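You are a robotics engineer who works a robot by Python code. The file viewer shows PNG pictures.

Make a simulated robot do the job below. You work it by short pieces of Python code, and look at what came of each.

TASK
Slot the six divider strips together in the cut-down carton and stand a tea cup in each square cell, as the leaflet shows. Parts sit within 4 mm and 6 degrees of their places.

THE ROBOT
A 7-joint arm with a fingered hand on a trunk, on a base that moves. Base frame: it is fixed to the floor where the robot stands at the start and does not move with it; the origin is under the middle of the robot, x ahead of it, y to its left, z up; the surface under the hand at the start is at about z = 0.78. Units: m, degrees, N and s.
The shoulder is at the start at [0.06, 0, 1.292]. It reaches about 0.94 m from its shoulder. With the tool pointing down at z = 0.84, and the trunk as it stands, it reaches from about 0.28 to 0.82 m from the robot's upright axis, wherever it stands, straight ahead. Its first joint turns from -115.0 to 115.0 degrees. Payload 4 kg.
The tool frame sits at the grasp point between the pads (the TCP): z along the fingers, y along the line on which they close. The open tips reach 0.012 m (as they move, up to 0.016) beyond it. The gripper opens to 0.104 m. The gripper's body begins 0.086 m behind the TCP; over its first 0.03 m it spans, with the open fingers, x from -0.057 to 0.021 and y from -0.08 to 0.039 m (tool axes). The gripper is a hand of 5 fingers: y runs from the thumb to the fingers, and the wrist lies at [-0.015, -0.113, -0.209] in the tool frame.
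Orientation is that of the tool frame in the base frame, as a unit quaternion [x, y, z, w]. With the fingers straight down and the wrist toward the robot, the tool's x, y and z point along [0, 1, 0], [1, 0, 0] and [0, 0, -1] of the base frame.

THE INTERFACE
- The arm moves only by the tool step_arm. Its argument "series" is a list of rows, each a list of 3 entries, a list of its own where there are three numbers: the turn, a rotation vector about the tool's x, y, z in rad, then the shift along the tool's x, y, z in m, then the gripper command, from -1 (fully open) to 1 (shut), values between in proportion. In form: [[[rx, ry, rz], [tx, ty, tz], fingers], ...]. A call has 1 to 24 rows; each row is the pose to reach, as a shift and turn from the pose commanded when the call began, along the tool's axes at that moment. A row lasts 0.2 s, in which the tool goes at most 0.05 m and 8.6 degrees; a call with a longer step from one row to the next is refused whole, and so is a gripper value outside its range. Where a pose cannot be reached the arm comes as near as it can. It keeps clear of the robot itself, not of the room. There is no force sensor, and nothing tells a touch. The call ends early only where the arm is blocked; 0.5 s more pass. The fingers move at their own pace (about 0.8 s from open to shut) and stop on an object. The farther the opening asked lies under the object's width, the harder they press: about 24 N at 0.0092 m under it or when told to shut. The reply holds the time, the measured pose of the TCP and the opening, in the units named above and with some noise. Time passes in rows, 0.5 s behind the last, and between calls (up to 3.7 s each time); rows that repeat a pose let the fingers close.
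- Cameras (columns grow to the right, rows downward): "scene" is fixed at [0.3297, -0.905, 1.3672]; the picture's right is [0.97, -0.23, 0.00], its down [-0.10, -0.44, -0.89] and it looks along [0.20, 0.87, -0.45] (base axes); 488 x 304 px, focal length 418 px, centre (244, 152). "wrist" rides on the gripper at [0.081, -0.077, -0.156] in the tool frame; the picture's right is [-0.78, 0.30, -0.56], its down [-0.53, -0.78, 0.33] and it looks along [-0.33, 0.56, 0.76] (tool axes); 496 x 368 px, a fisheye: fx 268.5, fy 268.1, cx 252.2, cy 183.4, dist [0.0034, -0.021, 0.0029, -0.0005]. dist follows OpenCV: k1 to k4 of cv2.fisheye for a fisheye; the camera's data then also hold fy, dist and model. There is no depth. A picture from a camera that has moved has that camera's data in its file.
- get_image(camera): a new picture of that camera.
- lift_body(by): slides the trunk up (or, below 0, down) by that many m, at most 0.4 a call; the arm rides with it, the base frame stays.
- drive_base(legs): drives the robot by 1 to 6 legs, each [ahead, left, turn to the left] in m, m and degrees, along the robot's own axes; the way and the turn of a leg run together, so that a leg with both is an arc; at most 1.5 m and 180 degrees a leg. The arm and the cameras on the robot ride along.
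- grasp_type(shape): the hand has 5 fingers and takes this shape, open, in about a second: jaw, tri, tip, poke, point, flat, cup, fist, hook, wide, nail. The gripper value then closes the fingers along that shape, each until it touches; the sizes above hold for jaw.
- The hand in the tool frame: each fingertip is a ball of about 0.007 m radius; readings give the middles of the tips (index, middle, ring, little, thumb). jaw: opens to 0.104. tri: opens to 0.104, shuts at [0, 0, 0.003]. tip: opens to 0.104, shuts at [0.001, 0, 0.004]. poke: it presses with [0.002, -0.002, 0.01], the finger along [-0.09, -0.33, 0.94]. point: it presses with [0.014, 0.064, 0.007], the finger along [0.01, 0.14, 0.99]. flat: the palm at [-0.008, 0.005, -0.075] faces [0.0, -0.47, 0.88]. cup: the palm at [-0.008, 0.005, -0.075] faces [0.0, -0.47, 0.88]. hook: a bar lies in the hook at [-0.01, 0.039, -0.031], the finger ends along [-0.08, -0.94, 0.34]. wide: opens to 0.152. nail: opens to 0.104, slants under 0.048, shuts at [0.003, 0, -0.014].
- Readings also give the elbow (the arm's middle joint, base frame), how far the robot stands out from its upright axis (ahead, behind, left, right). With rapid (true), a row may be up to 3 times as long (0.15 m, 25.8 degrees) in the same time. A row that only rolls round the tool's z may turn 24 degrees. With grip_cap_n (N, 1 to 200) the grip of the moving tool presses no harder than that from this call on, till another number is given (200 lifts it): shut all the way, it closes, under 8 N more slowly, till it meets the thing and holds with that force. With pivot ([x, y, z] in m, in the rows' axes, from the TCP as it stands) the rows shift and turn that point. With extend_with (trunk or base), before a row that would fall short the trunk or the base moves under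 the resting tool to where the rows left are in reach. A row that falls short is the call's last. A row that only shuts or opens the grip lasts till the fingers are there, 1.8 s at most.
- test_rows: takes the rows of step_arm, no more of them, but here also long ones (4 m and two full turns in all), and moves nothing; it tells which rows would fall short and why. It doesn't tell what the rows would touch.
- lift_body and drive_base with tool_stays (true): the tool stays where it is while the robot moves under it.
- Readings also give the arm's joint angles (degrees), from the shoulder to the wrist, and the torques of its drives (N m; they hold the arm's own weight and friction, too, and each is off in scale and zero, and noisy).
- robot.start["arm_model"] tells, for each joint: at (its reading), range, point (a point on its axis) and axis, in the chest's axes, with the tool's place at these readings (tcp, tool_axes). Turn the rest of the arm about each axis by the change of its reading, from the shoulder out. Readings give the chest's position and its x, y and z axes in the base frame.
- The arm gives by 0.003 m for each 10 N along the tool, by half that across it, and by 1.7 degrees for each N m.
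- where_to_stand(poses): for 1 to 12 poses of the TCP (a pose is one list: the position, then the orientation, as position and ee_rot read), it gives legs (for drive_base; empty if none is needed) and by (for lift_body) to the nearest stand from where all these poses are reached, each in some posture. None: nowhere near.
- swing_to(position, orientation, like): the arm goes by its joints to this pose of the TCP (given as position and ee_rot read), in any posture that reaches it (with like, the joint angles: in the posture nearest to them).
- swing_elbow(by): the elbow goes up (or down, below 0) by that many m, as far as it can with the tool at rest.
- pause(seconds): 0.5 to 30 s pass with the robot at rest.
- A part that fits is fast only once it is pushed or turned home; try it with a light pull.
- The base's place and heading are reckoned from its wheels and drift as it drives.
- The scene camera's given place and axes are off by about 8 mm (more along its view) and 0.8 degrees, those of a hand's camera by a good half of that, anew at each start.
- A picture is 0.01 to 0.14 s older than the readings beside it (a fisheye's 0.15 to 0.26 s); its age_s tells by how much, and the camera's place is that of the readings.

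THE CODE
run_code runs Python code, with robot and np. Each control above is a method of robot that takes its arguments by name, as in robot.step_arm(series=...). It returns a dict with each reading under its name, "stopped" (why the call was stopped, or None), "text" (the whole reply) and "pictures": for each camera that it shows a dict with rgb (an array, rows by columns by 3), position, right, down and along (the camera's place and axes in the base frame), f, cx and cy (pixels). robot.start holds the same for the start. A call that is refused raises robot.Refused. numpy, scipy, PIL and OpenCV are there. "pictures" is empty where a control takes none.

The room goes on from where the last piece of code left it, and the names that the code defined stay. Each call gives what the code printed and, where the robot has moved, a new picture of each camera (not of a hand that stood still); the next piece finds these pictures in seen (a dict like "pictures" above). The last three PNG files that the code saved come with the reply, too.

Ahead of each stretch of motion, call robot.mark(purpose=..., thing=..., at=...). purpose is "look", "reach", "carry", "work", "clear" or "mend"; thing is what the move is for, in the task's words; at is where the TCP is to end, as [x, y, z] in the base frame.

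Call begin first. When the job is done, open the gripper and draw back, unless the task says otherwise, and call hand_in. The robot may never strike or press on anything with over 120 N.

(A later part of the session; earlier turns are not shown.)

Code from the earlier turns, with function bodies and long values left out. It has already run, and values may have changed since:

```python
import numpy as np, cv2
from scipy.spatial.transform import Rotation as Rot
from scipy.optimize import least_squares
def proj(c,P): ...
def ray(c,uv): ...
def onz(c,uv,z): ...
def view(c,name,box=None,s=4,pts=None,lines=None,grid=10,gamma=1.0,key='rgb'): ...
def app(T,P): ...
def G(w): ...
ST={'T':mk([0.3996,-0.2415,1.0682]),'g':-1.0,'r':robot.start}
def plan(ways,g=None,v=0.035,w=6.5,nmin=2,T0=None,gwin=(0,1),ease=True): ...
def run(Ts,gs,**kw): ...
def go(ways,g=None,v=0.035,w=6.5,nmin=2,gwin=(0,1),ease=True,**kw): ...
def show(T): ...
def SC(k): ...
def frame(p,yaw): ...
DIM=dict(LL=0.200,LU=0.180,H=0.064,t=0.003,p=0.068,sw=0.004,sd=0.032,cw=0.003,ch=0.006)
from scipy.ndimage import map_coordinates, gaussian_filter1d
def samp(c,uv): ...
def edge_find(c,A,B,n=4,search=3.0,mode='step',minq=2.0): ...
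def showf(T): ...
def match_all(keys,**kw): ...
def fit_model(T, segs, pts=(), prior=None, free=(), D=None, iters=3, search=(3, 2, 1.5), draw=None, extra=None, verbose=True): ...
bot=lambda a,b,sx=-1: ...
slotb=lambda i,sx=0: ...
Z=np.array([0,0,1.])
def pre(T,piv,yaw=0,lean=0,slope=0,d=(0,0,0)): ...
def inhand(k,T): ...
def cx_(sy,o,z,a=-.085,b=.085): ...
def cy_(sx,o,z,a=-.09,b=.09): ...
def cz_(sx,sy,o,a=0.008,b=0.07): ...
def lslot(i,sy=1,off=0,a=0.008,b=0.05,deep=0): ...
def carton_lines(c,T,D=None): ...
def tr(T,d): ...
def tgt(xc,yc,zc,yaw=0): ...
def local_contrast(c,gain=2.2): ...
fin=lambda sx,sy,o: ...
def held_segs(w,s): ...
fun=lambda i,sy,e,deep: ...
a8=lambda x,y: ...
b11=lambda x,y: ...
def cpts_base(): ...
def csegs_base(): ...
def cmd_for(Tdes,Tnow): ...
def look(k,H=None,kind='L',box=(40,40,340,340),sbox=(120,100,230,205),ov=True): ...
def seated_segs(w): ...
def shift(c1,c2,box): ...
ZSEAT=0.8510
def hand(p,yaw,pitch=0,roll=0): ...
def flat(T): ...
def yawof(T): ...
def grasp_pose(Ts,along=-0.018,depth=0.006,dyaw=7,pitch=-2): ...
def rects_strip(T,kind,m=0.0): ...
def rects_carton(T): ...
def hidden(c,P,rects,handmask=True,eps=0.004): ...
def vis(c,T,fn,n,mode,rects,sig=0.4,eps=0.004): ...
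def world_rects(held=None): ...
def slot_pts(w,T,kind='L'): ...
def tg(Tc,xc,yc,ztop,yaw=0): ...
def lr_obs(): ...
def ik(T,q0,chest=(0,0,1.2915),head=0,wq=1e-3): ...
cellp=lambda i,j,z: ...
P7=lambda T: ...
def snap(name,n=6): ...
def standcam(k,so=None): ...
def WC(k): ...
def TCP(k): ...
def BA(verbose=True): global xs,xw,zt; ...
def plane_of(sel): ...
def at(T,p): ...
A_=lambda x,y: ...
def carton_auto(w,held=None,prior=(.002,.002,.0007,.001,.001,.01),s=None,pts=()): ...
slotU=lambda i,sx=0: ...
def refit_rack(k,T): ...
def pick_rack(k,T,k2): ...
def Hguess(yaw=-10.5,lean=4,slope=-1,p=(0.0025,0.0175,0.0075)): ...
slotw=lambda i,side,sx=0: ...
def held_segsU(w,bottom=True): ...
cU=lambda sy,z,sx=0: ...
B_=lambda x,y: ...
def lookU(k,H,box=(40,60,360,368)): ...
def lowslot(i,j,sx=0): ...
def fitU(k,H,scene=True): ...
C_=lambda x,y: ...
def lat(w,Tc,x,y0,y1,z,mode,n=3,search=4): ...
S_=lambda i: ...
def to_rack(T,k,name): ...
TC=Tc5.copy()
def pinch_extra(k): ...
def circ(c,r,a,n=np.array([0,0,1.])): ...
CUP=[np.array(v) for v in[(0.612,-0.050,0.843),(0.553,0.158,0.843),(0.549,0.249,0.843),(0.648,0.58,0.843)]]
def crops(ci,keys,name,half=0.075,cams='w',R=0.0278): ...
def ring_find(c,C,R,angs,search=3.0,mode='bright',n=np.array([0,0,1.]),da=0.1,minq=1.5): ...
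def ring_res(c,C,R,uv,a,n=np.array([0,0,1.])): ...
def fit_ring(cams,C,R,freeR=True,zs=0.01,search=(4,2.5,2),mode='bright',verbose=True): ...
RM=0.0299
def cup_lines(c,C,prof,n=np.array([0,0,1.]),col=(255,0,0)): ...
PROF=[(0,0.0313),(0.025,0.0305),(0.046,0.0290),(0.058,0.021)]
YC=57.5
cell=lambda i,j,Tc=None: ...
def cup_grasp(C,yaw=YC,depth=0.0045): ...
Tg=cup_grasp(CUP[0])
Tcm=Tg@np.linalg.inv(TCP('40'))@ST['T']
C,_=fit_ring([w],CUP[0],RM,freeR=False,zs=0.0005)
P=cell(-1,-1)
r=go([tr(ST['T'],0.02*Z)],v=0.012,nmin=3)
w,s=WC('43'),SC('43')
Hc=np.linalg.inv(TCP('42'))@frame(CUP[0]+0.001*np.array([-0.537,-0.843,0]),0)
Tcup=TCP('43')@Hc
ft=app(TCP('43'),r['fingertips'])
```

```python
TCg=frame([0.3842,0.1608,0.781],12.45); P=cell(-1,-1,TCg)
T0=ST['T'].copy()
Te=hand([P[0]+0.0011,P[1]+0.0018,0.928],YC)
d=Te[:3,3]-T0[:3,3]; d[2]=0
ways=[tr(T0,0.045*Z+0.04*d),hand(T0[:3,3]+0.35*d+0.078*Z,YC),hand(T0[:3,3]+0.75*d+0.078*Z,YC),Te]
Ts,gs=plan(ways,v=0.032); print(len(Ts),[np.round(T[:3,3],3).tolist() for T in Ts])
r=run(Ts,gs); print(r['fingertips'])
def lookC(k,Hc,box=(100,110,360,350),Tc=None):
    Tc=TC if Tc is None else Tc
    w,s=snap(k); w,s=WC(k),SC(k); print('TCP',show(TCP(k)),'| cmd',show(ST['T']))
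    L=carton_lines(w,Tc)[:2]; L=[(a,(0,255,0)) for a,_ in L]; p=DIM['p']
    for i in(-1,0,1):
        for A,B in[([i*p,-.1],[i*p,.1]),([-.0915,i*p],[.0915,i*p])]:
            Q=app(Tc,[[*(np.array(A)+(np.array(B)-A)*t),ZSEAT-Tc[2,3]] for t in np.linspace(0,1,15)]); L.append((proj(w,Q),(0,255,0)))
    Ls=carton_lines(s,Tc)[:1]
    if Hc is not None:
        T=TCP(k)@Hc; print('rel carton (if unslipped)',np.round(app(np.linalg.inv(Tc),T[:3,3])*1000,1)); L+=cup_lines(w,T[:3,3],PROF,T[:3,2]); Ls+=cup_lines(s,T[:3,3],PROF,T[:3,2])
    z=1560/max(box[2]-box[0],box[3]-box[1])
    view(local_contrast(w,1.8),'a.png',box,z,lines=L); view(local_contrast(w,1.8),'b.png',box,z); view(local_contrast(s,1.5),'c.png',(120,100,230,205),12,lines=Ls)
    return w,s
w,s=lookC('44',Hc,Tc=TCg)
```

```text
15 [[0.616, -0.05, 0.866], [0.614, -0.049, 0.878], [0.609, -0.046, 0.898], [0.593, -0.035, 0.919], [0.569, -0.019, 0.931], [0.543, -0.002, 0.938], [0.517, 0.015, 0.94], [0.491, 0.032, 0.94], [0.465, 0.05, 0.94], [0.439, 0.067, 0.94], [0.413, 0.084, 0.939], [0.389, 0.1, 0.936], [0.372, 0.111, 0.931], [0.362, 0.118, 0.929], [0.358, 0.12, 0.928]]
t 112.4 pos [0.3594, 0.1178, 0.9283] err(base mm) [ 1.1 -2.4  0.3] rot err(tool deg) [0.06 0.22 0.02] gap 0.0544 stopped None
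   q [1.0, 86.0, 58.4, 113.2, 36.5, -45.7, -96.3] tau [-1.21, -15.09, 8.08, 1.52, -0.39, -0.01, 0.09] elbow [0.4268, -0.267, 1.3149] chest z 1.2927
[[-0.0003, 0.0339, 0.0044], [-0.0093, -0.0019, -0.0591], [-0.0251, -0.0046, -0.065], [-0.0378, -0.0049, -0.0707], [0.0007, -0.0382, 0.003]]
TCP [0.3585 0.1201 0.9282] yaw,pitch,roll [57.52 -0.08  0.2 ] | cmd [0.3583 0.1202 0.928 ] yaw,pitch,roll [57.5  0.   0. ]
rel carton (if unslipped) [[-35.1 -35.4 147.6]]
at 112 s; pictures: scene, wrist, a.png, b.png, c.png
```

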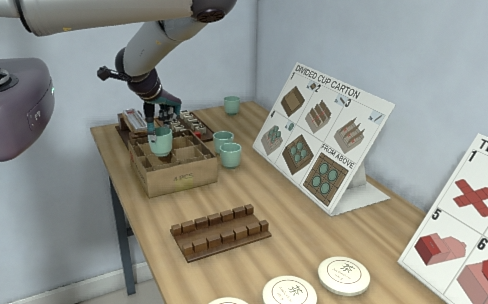

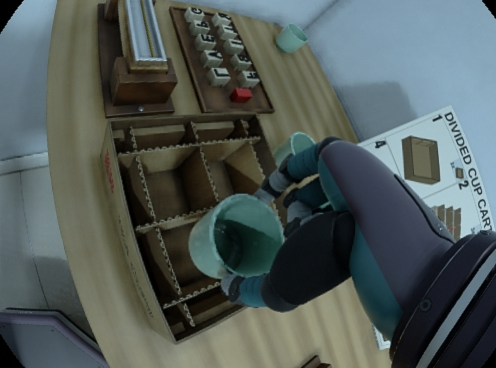

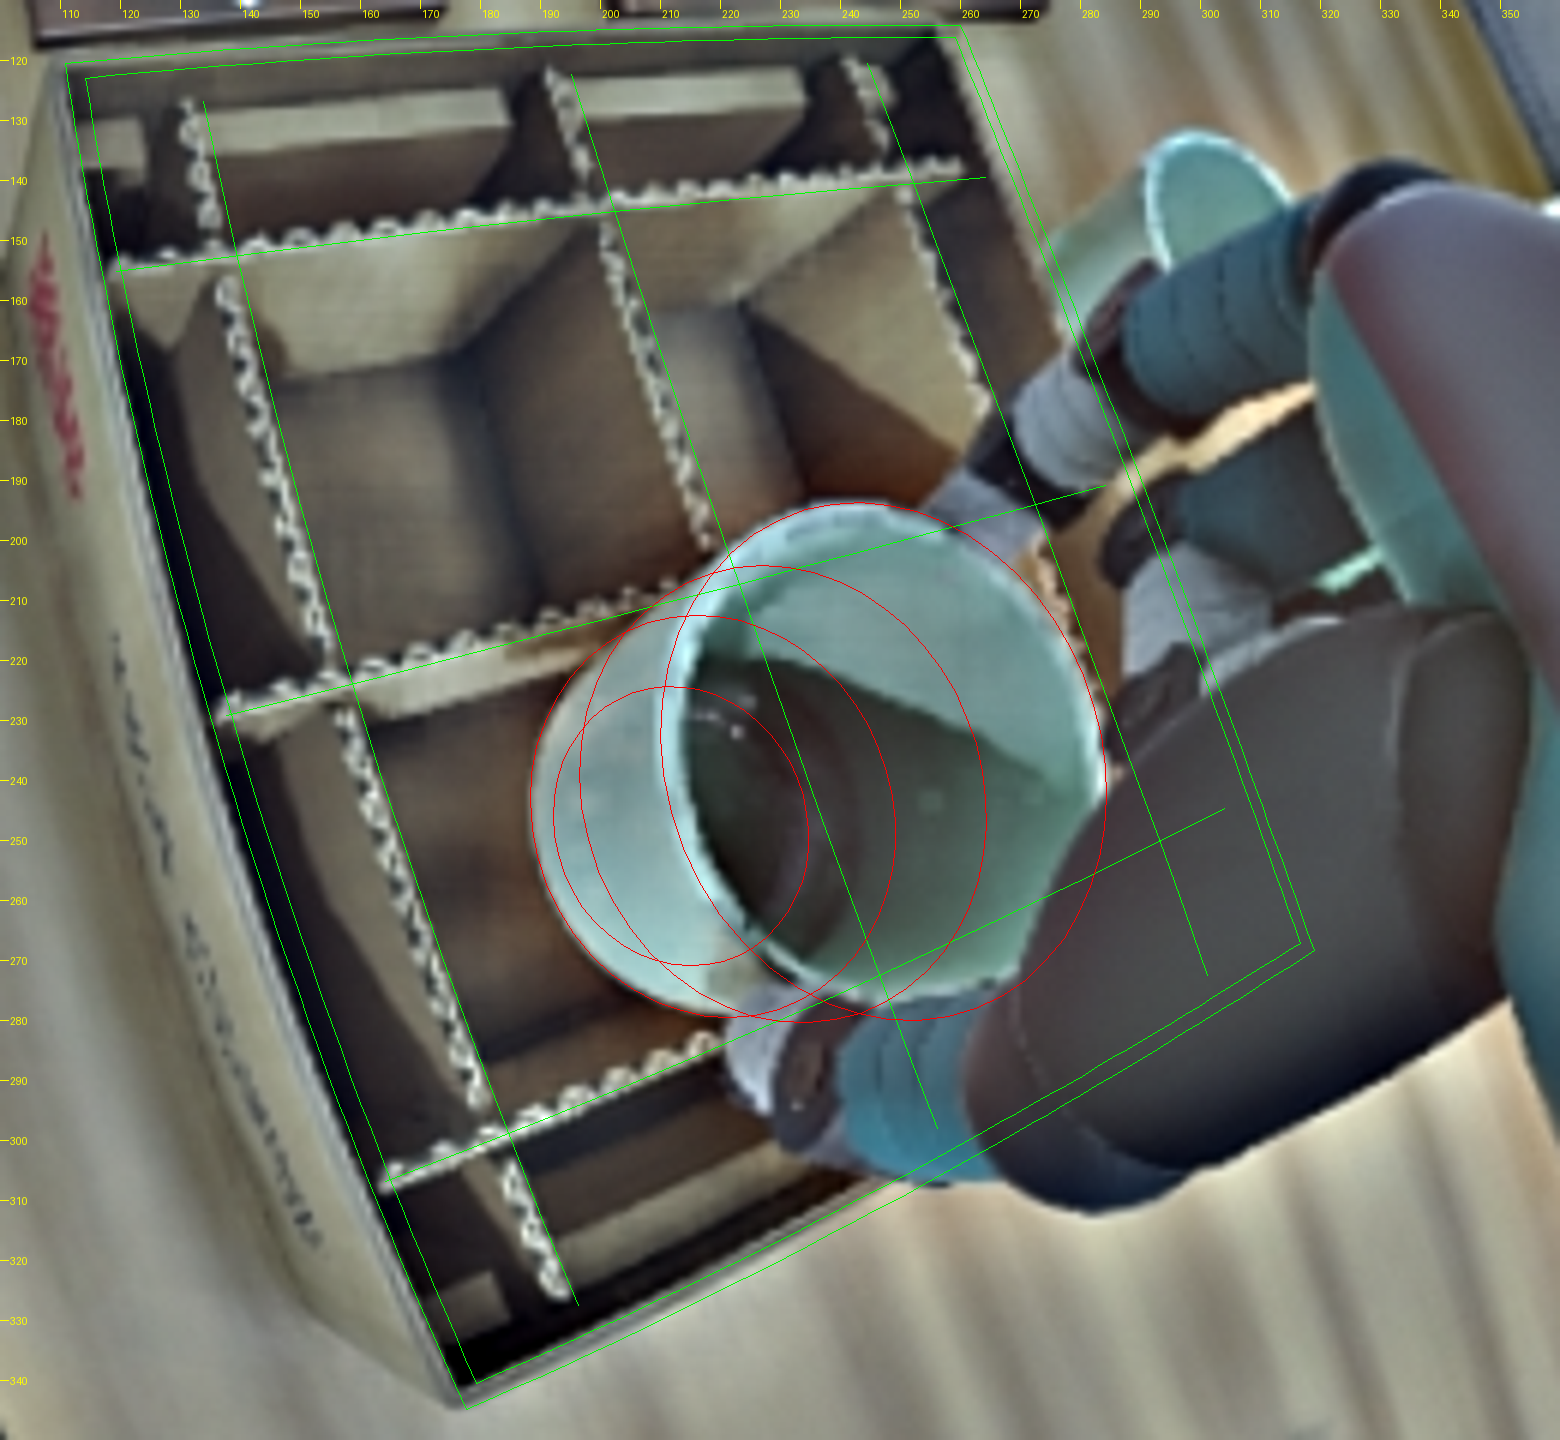

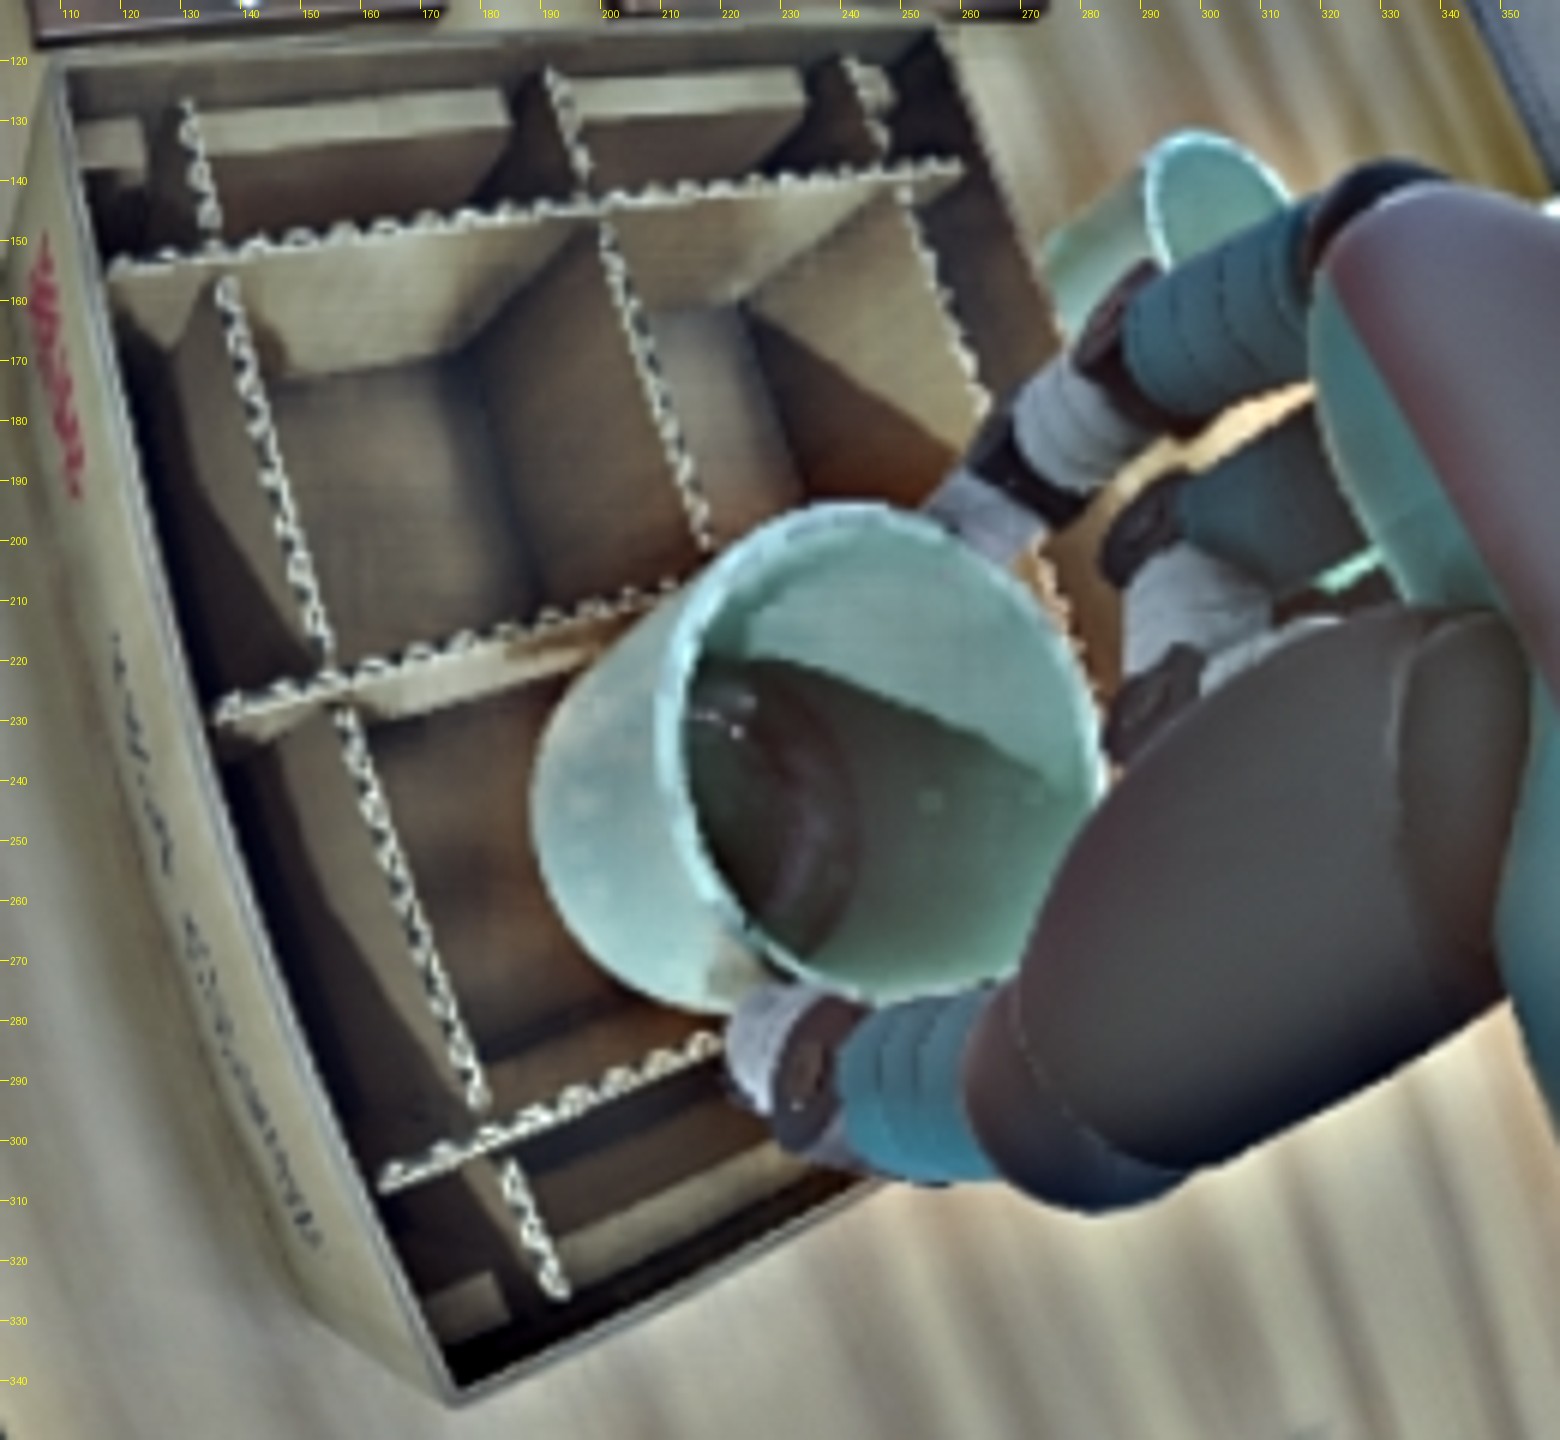

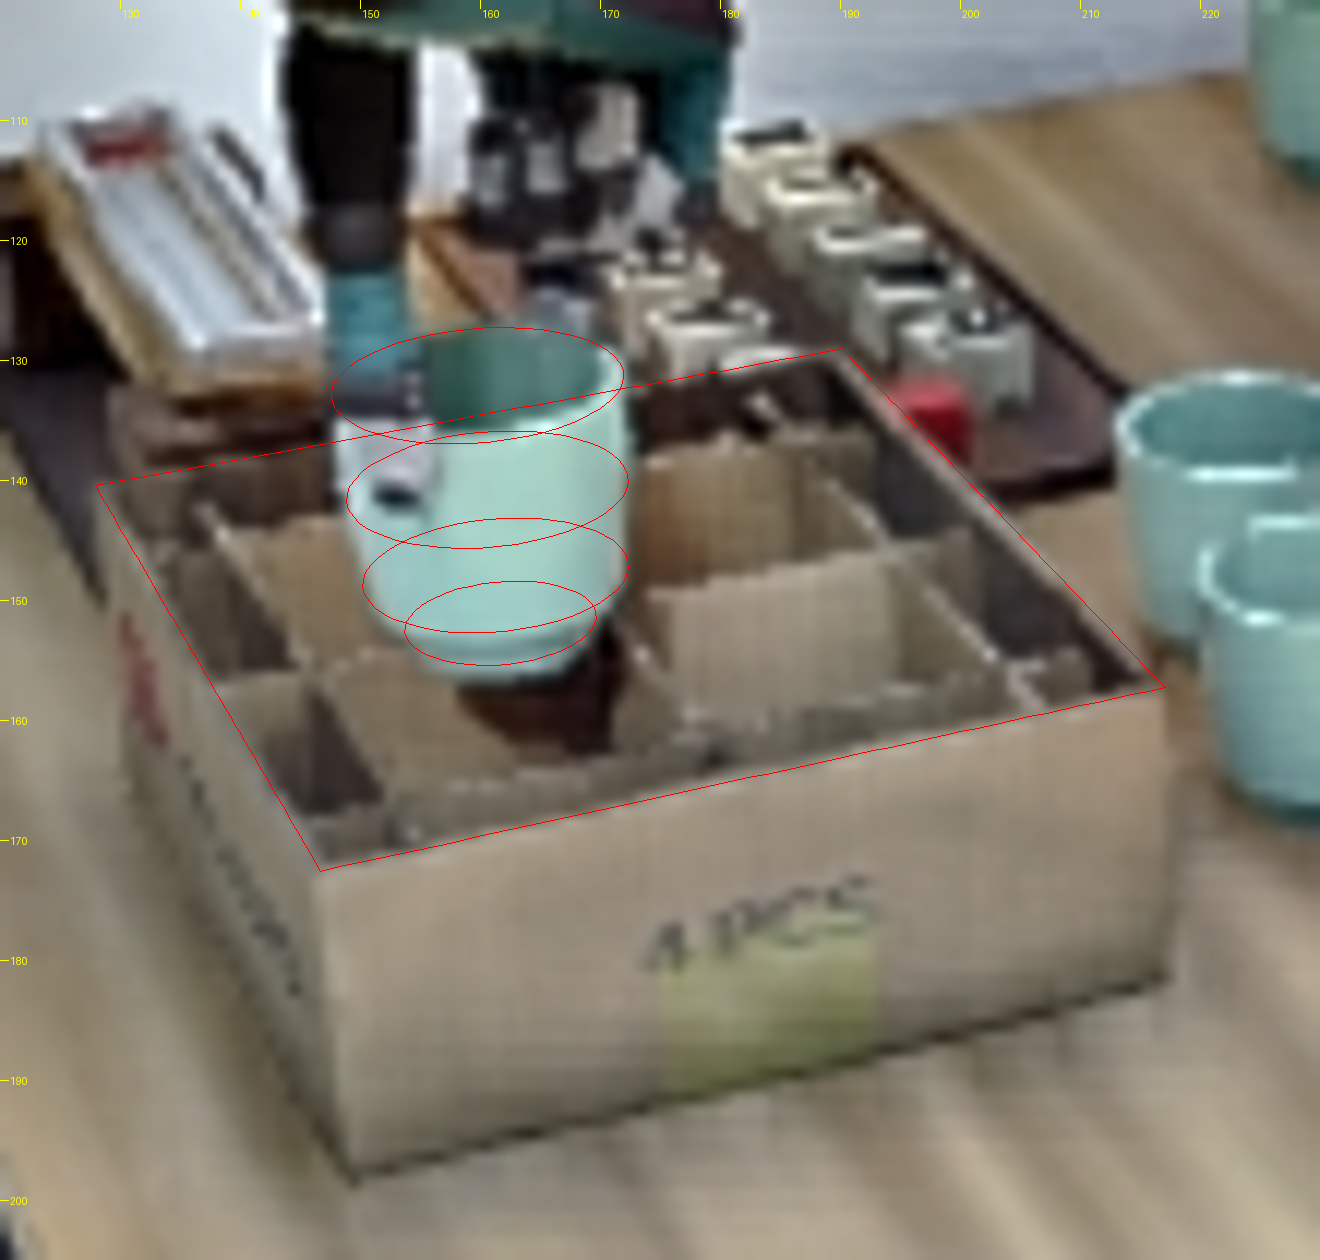

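```python
HM=np.zeros((368,496),np.uint8)
cv2.fillPoly(HM,[np.array([(183,243),(190,220),(215,195),(240,187),(252,188),(265,170),(283,148),(315,133),(335,130),(496,130),(496,368),(350,368),(340,285),(285,318),(250,314),(224,306),(214,285),(195,274)])],1)
def free_px(uv,M=None):
    M=HM if M is None else M
    return all(4<u<491 and 4<v<363 and not M[int(v),int(u)] for u,v in uv)
def grid_fit(w,Tc,M=None,search=(3.5,2.2,1.8),freez=False):
    p=DIM['p']; segs=[]; names=[]; z=ZSEAT-Tc[2,3]
    iv=[(-p+.008,-p/2),(-p/2,-.008),(.008,p/2),(p/2,p-.008)]
    for i in(-1,0,1):
        for a,b in iv:
            for nm,A,B in[('L',[i*p,a,z],[i*p,b,z]),('U',[a,i*p,z],[b,i*p,z])]:
                if free_px(proj(w,app(Tc,np.array(A)+np.linspace(0,1,5)[:,None]*(np.array(B)-A))),M): segs.append((w,(lambda D,A=A,B=B:[A,B]),1,'tex',0.5)); names.append((nm,i,round((a+b)/2*1000)))
    T,_=fit_model(Tc,segs,prior=[.004,.004,.002 if freez else .0002,.0003,.0003,.02],search=search,verbose=False)
    Ti=np.linalg.inv(T); out={}
    for c,fn,uv,d,sig,si in fit_model.ob:
        q=app(Ti,onz(w,uv,T[2,3]+z))[0]*1000; nm,i,m=names[si]; out.setdefault(nm+str(i),[]).append((m,round(float(q[0 if nm=='L' else 1]-i*p*1000),1)))
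    print('grid',showf(T)); 
    for k_ in sorted(out): print('   ',k_,out[k_])
    return T
_=grid_fit(w,TCg,freez=True)
Tg44=grid_fit(w,TCg)
# cup outline
PD=np.array([0,0.025,0.043,0.048,0.052,0.0555,0.0605]); PR=np.array([0.0313,0.0304,0.0294,0.0284,0.0262,0.0215,0.0195])
dd=np.linspace(0,0.0605,62); 
def sil_dist(c,T,uv,PR=PR):
    d=ray(c,uv); Ti=np.linalg.inv(T); o=app(Ti,c['position'])[0]; dl=Ti[:3,:3]@np.ravel(d)
    t=(-dd-o[2])/dl[2]; Q=o+t[:,None]*dl; e=np.hypot(Q[:,0],Q[:,1])-np.interp(dd,PD,PR); j=np.argmin(e)
    nr=np.r_[Q[j,:2]/np.hypot(*Q[j,:2]),0]; k=np.sqrt(1/(1+((nr@dl)/dl[2])**2))
    return e[j]*k/t[j]*c['f']
def sil_pts(c,T,angs,search=2.5):
    m=proj(c,app(T,[0,0,-0.03]))[0]; out=[]; o=np.arange(-search-1.5,search+1.51,0.125)
    for a in angs:
        u=np.array([np.cos(np.radians(a)),np.sin(np.radians(a))]); lo,hi=0,80
        for _ in range(16):
            md=(lo+hi)/2
            if sil_dist(c,T,m+md*u)<0: lo=md
            else: hi=md
        P=m+lo*u; g=np.array([sil_dist(c,T,P+e)-sil_dist(c,T,P-e) for e in np.eye(2)*0.5]); g/=np.linalg.norm(g); t=np.array([-g[1],g[0]])
        I=samp(c,P+np.array([-1,0,1.])[:,None,None]*t+o[None,:,None]*g).mean(0)
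        sc=np.linalg.norm(gaussian_filter1d(I,4,axis=0,order=1),axis=1); j=np.argmax(np.where(np.abs(o)<=search,sc,-1))
        if abs(o[j])<search-0.1: out.append(P+o[j]*g)
    return out
def fit_cup(k,Hc,rim_angs,sil_angs=np.arange(120,240,8),scene_angs=(),prior=(.002,.002,.0015,.05,.05),verbose=True):
    w,s=WC(k),SC(k); T0=TCP(k)@Hc; x=np.zeros(5)
    def Tx(x): T=T0.copy(); T[:3,3]+=x[:3]; T[:3,:3]=Rot.from_rotvec([x[3],x[4],0]).as_matrix()@T0[:3,:3]; return T
    for sr in(2.5,1.8):
        T=Tx(x); ro=ring_find(w,T[:3,3],RM,np.radians(rim_angs),search=sr,n=T[:3,2]); so=sil_pts(w,T,sil_angs,sr); ss=sil_pts(s,T,scene_angs,2.0)
        def f(x):
            T=Tx(x); return np.r_[[ring_res(w,T[:3,3],RM,uv,a,T[:3,2])/0.4 for uv,a,q in ro],[sil_dist(w,T,uv)/0.4 for uv in so],[sil_dist(s,T,uv)/0.5 for uv in ss],x/np.array(prior)]
        sol=least_squares(f,x,loss='soft_l1',x_scale=1e-3,diff_step=None); x=sol.x
    T=Tx(x); H=np.linalg.inv(TCP(k))@T; sd=np.sqrt(np.diag(np.linalg.inv(sol.jac.T@sol.jac)))
    if verbose:
        print('cup rim centre',np.round(T[:3,3],4),'tilt deg',np.round(np.degrees(T[:2,2]),2),'in tool mm',np.round(H[:3,3]*1000,1),'axis in tool deg',np.round(np.degrees(H[:2,2]),2),'sd',np.round(sd[:3]*1000,2),np.round(np.degrees(sd[3:]),2))
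        print('  res',np.round(sol.fun[:len(ro)]*.4,1),np.round(sol.fun[len(ro):len(ro)+len(so)]*.4,1),np.round(sol.fun[len(ro)+len(so):-5]*.5,1))
    fit_cup.pts=[o[0] for o in ro]+so
    return T,H
T=TCP('44')@Hc
print([(a,np.round(proj(w,circ(T[:3,3],RM,np.radians(a)))[0]).tolist()) for a in range(0,360,20)])
# profile check on standing cups
for k,C in[('34',CUP[0]),('35',CUP[0]),('40',CUP[0]),('40',CUP[1]),('30',CUP[2])]:
    c=WC(k); T_=frame(C,0); m0=proj(c,C)[0]; m1=proj(c,C-0.03*Z)[0]; a0=np.degrees(np.arctan2(*(m1-m0)[::-1]))
    print(k,np.round([sil_dist(c,T_,uv) for uv in sil_pts(c,T_,a0+np.arange(-90,91,15))],1))
```

```text
grid [0.3797 0.1623 0.7828] yaw, lean(about y), slope(about x) [12.9 -0.   0. ]
    L-1 [(-49, -0.1), (-22, -0.1), (22, -0.2), (49, -0.1)]
    L0 [(49, 1.0)]
    L1 [(49, 0.2)]
    U0 [(-49, 0.2)]
    U1 [(-49, -0.5), (-22, -0.3), (22, 0.2), (49, 0.5)]
grid [0.3802 0.163  0.7811] yaw, lean(about y), slope(about x) [12.91 -0.    0.  ]
    L-1 [(-49, -0.2), (-22, -0.1), (22, -0.2), (49, -0.1)]
    L0 [(49, 1.5)]
    L1 [(49, 1.4)]
    U0 [(-49, -0.1)]
    U1 [(-49, -0.3), (-22, -0.1), (22, 0.3), (49, 0.7)]
[(0, [282.0, 233.0]), (20, [278.0, 220.0]), (40, [271.0, 209.0]), (60, [261.0, 201.0]), (80, [250.0, 196.0]), (100, [238.0, 196.0]), (120, [227.0, 201.0]), (140, [218.0, 210.0]), (160, [213.0, 224.0]), (180, [213.0, 239.0]), (200, [217.0, 254.0]), (220, [227.0, 267.0]), (240, [239.0, 275.0]), (260, [251.0, 278.0]), (280, [264.0, 276.0]), (300, [273.0, 269.0]), (320, [280.0, 258.0]), (340, [283.0, 246.0])]
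34 [-1.  -0.8 -1.1 -0.7 -0.1 -0.4 -0.  -0.1 -0.4 -0.6 -0.3  0.5]
35 [-1.1 -1.1 -0.9 -0.4  0.1  0.2  0.2  0.6 -0.1 -0.5 -0.3  0.1]
40 [-0.5 -0.7 -1.9 -1.6 -1.4 -1.1 -1.2 -1.1 -1.  -0.6  0.1]
40 [-0.  -0.4 -0.9 -0.4 -0.5 -0.9 -1.4 -0.8 -1.1 -1.4 -1.9 -1.4 -1. ]
30 [-0.1 -0.  -0.4 -0.1 -0.2 -0.5 -0.8 -1.3 -1.3 -1.4 -1.6 -1.5 -1. ]
at 112 s; pictures: none, as the robot has not moved
```

```python
obs=[]
for k,C in[('34',CUP[0]),('35',CUP[0]),('28',CUP[0]),('29',CUP[0]),('40',CUP[0]),('40',CUP[1]),('41',CUP[1]),('30',CUP[2]),('36',CUP[1])]:
    c=WC(k); C_,_=fit_ring([c],C,RM,freeR=False,zs=0.0002,search=(2.5,2),verbose=False) if k!='36' else (C,0)
    T_=frame(C_,0); m0=proj(c,C_)[0]; m1=proj(c,C_-0.03*Z)[0]; a0=np.degrees(np.arctan2(*(m1-m0)[::-1]))
    if k!='36': obs+=[(c,T_,uv) for uv in sil_pts(c,T_,a0+np.arange(-80,81,10))]
PR0=PR.copy()
sol=least_squares(lambda x:np.r_[[sil_dist(c,T_,uv,PR0+x)/0.4 for c,T_,uv in obs],x/np.array([.0002,.001,.001,.001,.001,.001,.001])],np.zeros(7),loss='soft_l1',x_scale=1e-3)
PR[:]=PR0+sol.x; print(np.round(PR*1000,1),np.std(sol.fun[:-7])*.4)
PROF=[(PD[0],PR[0]),(PD[2],PR[2]),(PD[4],PR[4]),(PD[6],PR[6])]
RA=[0,10,20,30,40,70,80,90,100,110,120,130,140,150,160,170,180,190,200,210,220,240,250]
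T,Hc1=fit_cup('44',Hc,RA,scene_angs=[-10,0,10,20,30,45,60,120,135,150,160,170])
def grid_fit(w,Tc,M=None,search=(3.5,2.2,1.8),freez=False,verbose=True):
    p=DIM['p']; z=ZSEAT-Tc[2,3]; S=[]
    iv=[(-p+.008,-p/2),(-p/2,-.008),(.008,p/2),(p/2,p-.008)]
    for i in(-1,0,1):
        for a,b in iv:
            for nm,A,B in[('L',[i*p,a,z],[i*p,b,z]),('U',[a,i*p,z],[b,i*p,z])]:
                if free_px(proj(w,app(Tc,np.array(A)+np.linspace(0,1,5)[:,None]*(np.array(B)-A))),M): S.append((nm,i,round((a+b)/2*1000),A,B))
    x=np.zeros(4); Tx=lambda x:tr(Tc@frame([x[0],x[1],0],np.degrees(x[2])),x[3]*Z)
    for sr in search:
        T=Tx(x); ob=[(nm,i,m,uv) for nm,i,m,A,B in S for uv,t,q in edge_find(w,*app(T,[A,B]),n=1,search=sr,mode='tex',minq=0.3)]
        def f(x):
            T=Tx(x); Ti=np.linalg.inv(T)
            return np.r_[[(app(Ti,onz(w,uv,T[2,3]+z))[0][0 if nm=='L' else 1]-i*p)/0.0005 for nm,i,m,uv in ob],x/[.005,.005,.02,.002 if freez else .0001]]
        sol=least_squares(f,x,loss='soft_l1',x_scale=1e-3); x=sol.x
    out={}
    for (nm,i,m,uv),e in zip(ob,sol.fun): out.setdefault(nm+str(i),[]).append((m,round(float(e*.5),1)))
    if verbose:
        print('grid',showf(Tx(x)))
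        for k_ in sorted(out): print('   ',k_,out[k_])
    return Tx(x)
_=grid_fit(w,Tg44,freez=True); Tg44=grid_fit(w,Tg44)
def relc(Tc,T,i,j):
    Ti=np.linalg.inv(Tc); c=np.array([i,j,0])*DIM['p']/2
    a=app(Ti,T[:3,3])[0]-c; b=app(Ti@T,[0,0,-0.0605])[0]-c
    print('rim off the cell centre mm',np.round(a[:2]*1000,1),'z',round(T[2,3],4),'| foot',np.round(b[:2]*1000,1),'z',round(b[2]+Tc[2,3],4))
relc(Tg44,T,-1,-1)
view(local_contrast(w,1.8),'a.png',(170,170,310,310),10,lines=cup_lines(w,T[:3,3],PROF,T[:3,2]),pts=fit_cup.pts)
```

```text
[31.3 29.7 28.3 27.3 25.9 21.  17. ] 0.5489985567373842
cup rim centre [0.3572 0.1192 0.929 ] tilt deg [0.63 1.29] in tool mm [ 0.6 -1.5 -0.8] axis in tool deg [0.37 1.51] sd [0.24 0.18 0.46] [0.33 0.21]
  res [ 0.3  0.9  0.9 -0.3 -0.3 -0.8  0.   0.4  0.4  0.2  0.3  0.6 -1.3 -1.  -1.1 -0.2  0.1  0.1  0.8  0.6  0.3 -0.1 -0.5] [-0.   0.2  0.2  0.1 -0.   0.1 -0.2  0.2  0.2  0.2  0.2  0.2 -0.6 -0.1  0.1] [ 0.3  0.2  0.3  0.3  0.4  0.2  1.2 -0.3 -0.4 -0.3 -0.1  0.2]
grid [0.3797 0.1622 0.7831] yaw, lean(about y), slope(about x) [12.96 -0.    0.  ]
    L-1 [(-49, -0.2), (-22, -0.1), (22, -0.2), (49, -0.1)]
    L0 [(49, 0.9)]
    L1 [(49, 0.0)]
    U0 [(-49, 0.2)]
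    U1 [(-49, -0.5), (-22, -0.2), (22, 0.0), (49, 0.4)]
grid [0.3803 0.1631 0.7811] yaw, lean(about y), slope(about x) [12.93 -0.    0.  ]
    L-1 [(-49, -0.4), (-22, -0.2), (22, -0.3), (49, -0.2)]
    L0 [(49, 1.3)]
    L1 [(49, 1.1)]
    U0 [(-49, -0.2)]
    U1 [(-49, -0.4), (-22, -0.1), (22, 0.2), (49, 0.6)]
rim off the cell centre mm [ 3.2 -2.1] z 0.929 | foot [ 2.2 -3.3] z 0.8686
at 112 s; pictures: a.png
```

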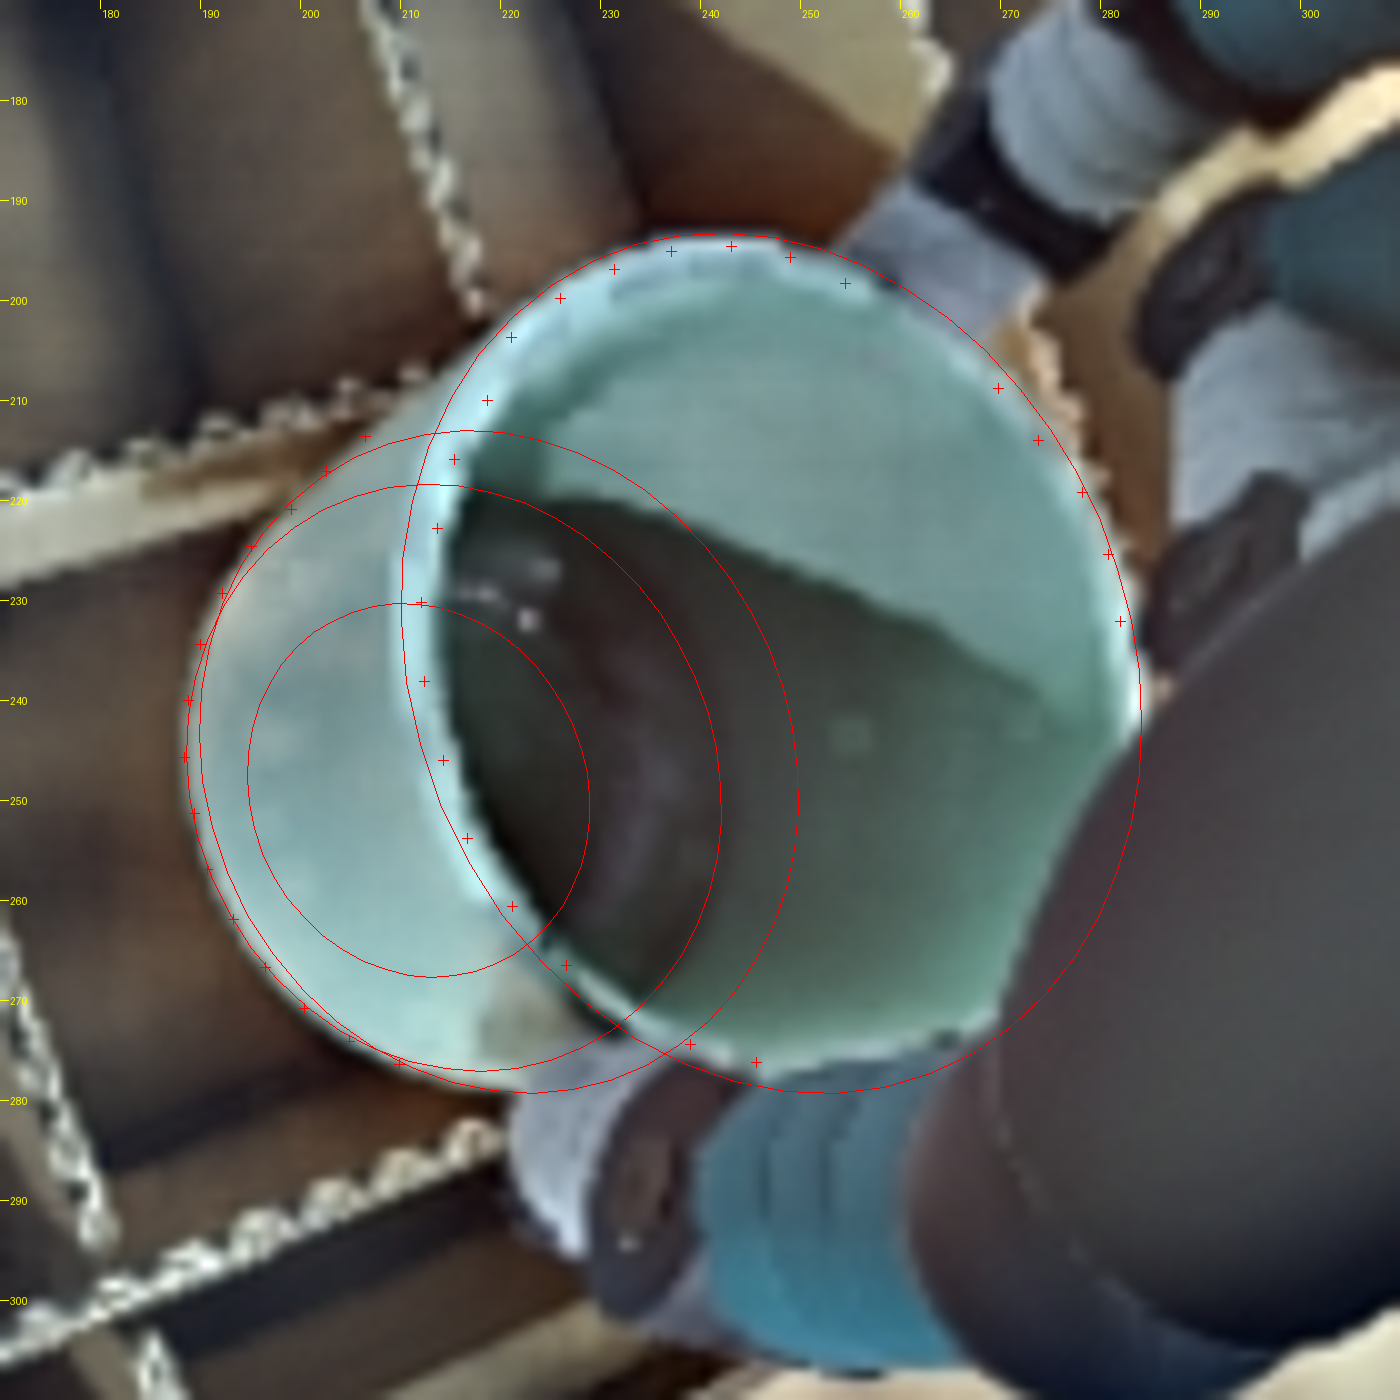

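```python
def upright(T,P):
    n=T[:3,2]; ax=np.cross(n,Z); R_=Rot.from_rotvec(ax/np.linalg.norm(ax)*np.arcsin(np.linalg.norm(ax))).as_matrix(); D=np.eye(4); D[:3,:3]=R_@T[:3,:3]; D[:3,3]=P; return D
Tg44m=frame([0.3800,0.16265,0.781],12.95); P=cell(-1,-1,Tg44m)
T1=cmd_for(upright(T,[P[0],P[1],0.912]),T); T2=cmd_for(upright(T,[P[0],P[1],0.8590]),T)
print(show(T1),show(T2))
r=go([T1,T2],v=0.0095,w=1.5); print(r['fingertips'])
w,s=lookC('45',Hc1,box=(110,90,360,368),Tc=Tg44m)
Tg_=grid_fit(w,Tg44m,freez=True); T,_=fit_cup('45',Hc1,RA,sil_angs=[]); relc(Tg_,T,-1,-1)
print('tips over strips mm',np.round((app(TCP('45'),r['fingertips'])[[0,4],2]-(Tg_[2,3]+0.07))*1000,1))
```

```text
[0.3544 0.1211 0.911 ] yaw,pitch,roll [57.5  -1.43  0.16] [0.3544 0.1211 0.858 ] yaw,pitch,roll [57.5  -1.43  0.16]
t 114.8 pos [0.3541, 0.1201, 0.8578] err(base mm) [-0.3 -1.  -0.2] rot err(tool deg) [ 0.19  0.08 -0.09] gap 0.0545 stopped None
   q [0.5, 97.6, 53.8, 106.9, 23.0, -45.5, -93.2] tau [-0.54, -14.79, 7.2, 3.04, -0.27, 0.05, 0.11] elbow [0.4269, -0.2609, 1.2508] chest z 1.2939
[[-0.0003, 0.0339, 0.0044], [-0.0093, -0.0019, -0.0591], [-0.0251, -0.0046, -0.065], [-0.0378, -0.0049, -0.0707], [0.0012, -0.037, 0.0036]]
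TCP [0.3544 0.1218 0.8576] yaw,pitch,roll [57.46 -1.38  0.27] | cmd [0.3544 0.1211 0.858 ] yaw,pitch,roll [57.5  -1.43  0.16]
rel carton (if unslipped) [[-35.6 -34.7  77.4]]
grid [0.3792 0.1572 0.7863] yaw, lean(about y), slope(about x) [13.  0.  0.]
    L-1 [(22, -0.3), (49, -0.1)]
    L0 [(22, 0.1), (49, 0.2)]
    U1 [(-49, -0.1), (-22, 0.0), (22, -0.1), (49, 0.1)]
cup rim centre [0.3528 0.1214 0.8579] tilt deg [-1.34  1.4 ] in tool mm [ 1.2 -1.2 -0.3] axis in tool deg [2.16 1.84] sd [0.56 0.25 0.95] [0.84 0.6 ]
  res [ 0.2 -0.1  0.1  0.1 -0.3 -0.6 -0.1  0.4  0.5  0.2 -0.1 -0.2 -0.2 -0.1  0.   0.3 -0.8  0.8 -0.   0.   0.1 -0.  -0.2] [] []
rim off the cell centre mm [1.7 6.6] z 0.8579 | foot [2.8 4.9] z 0.7974
tips over strips mm [-2.2 -3.1]
at 115 s; pictures: scene, wrist, a.png, b.png, c.png
```

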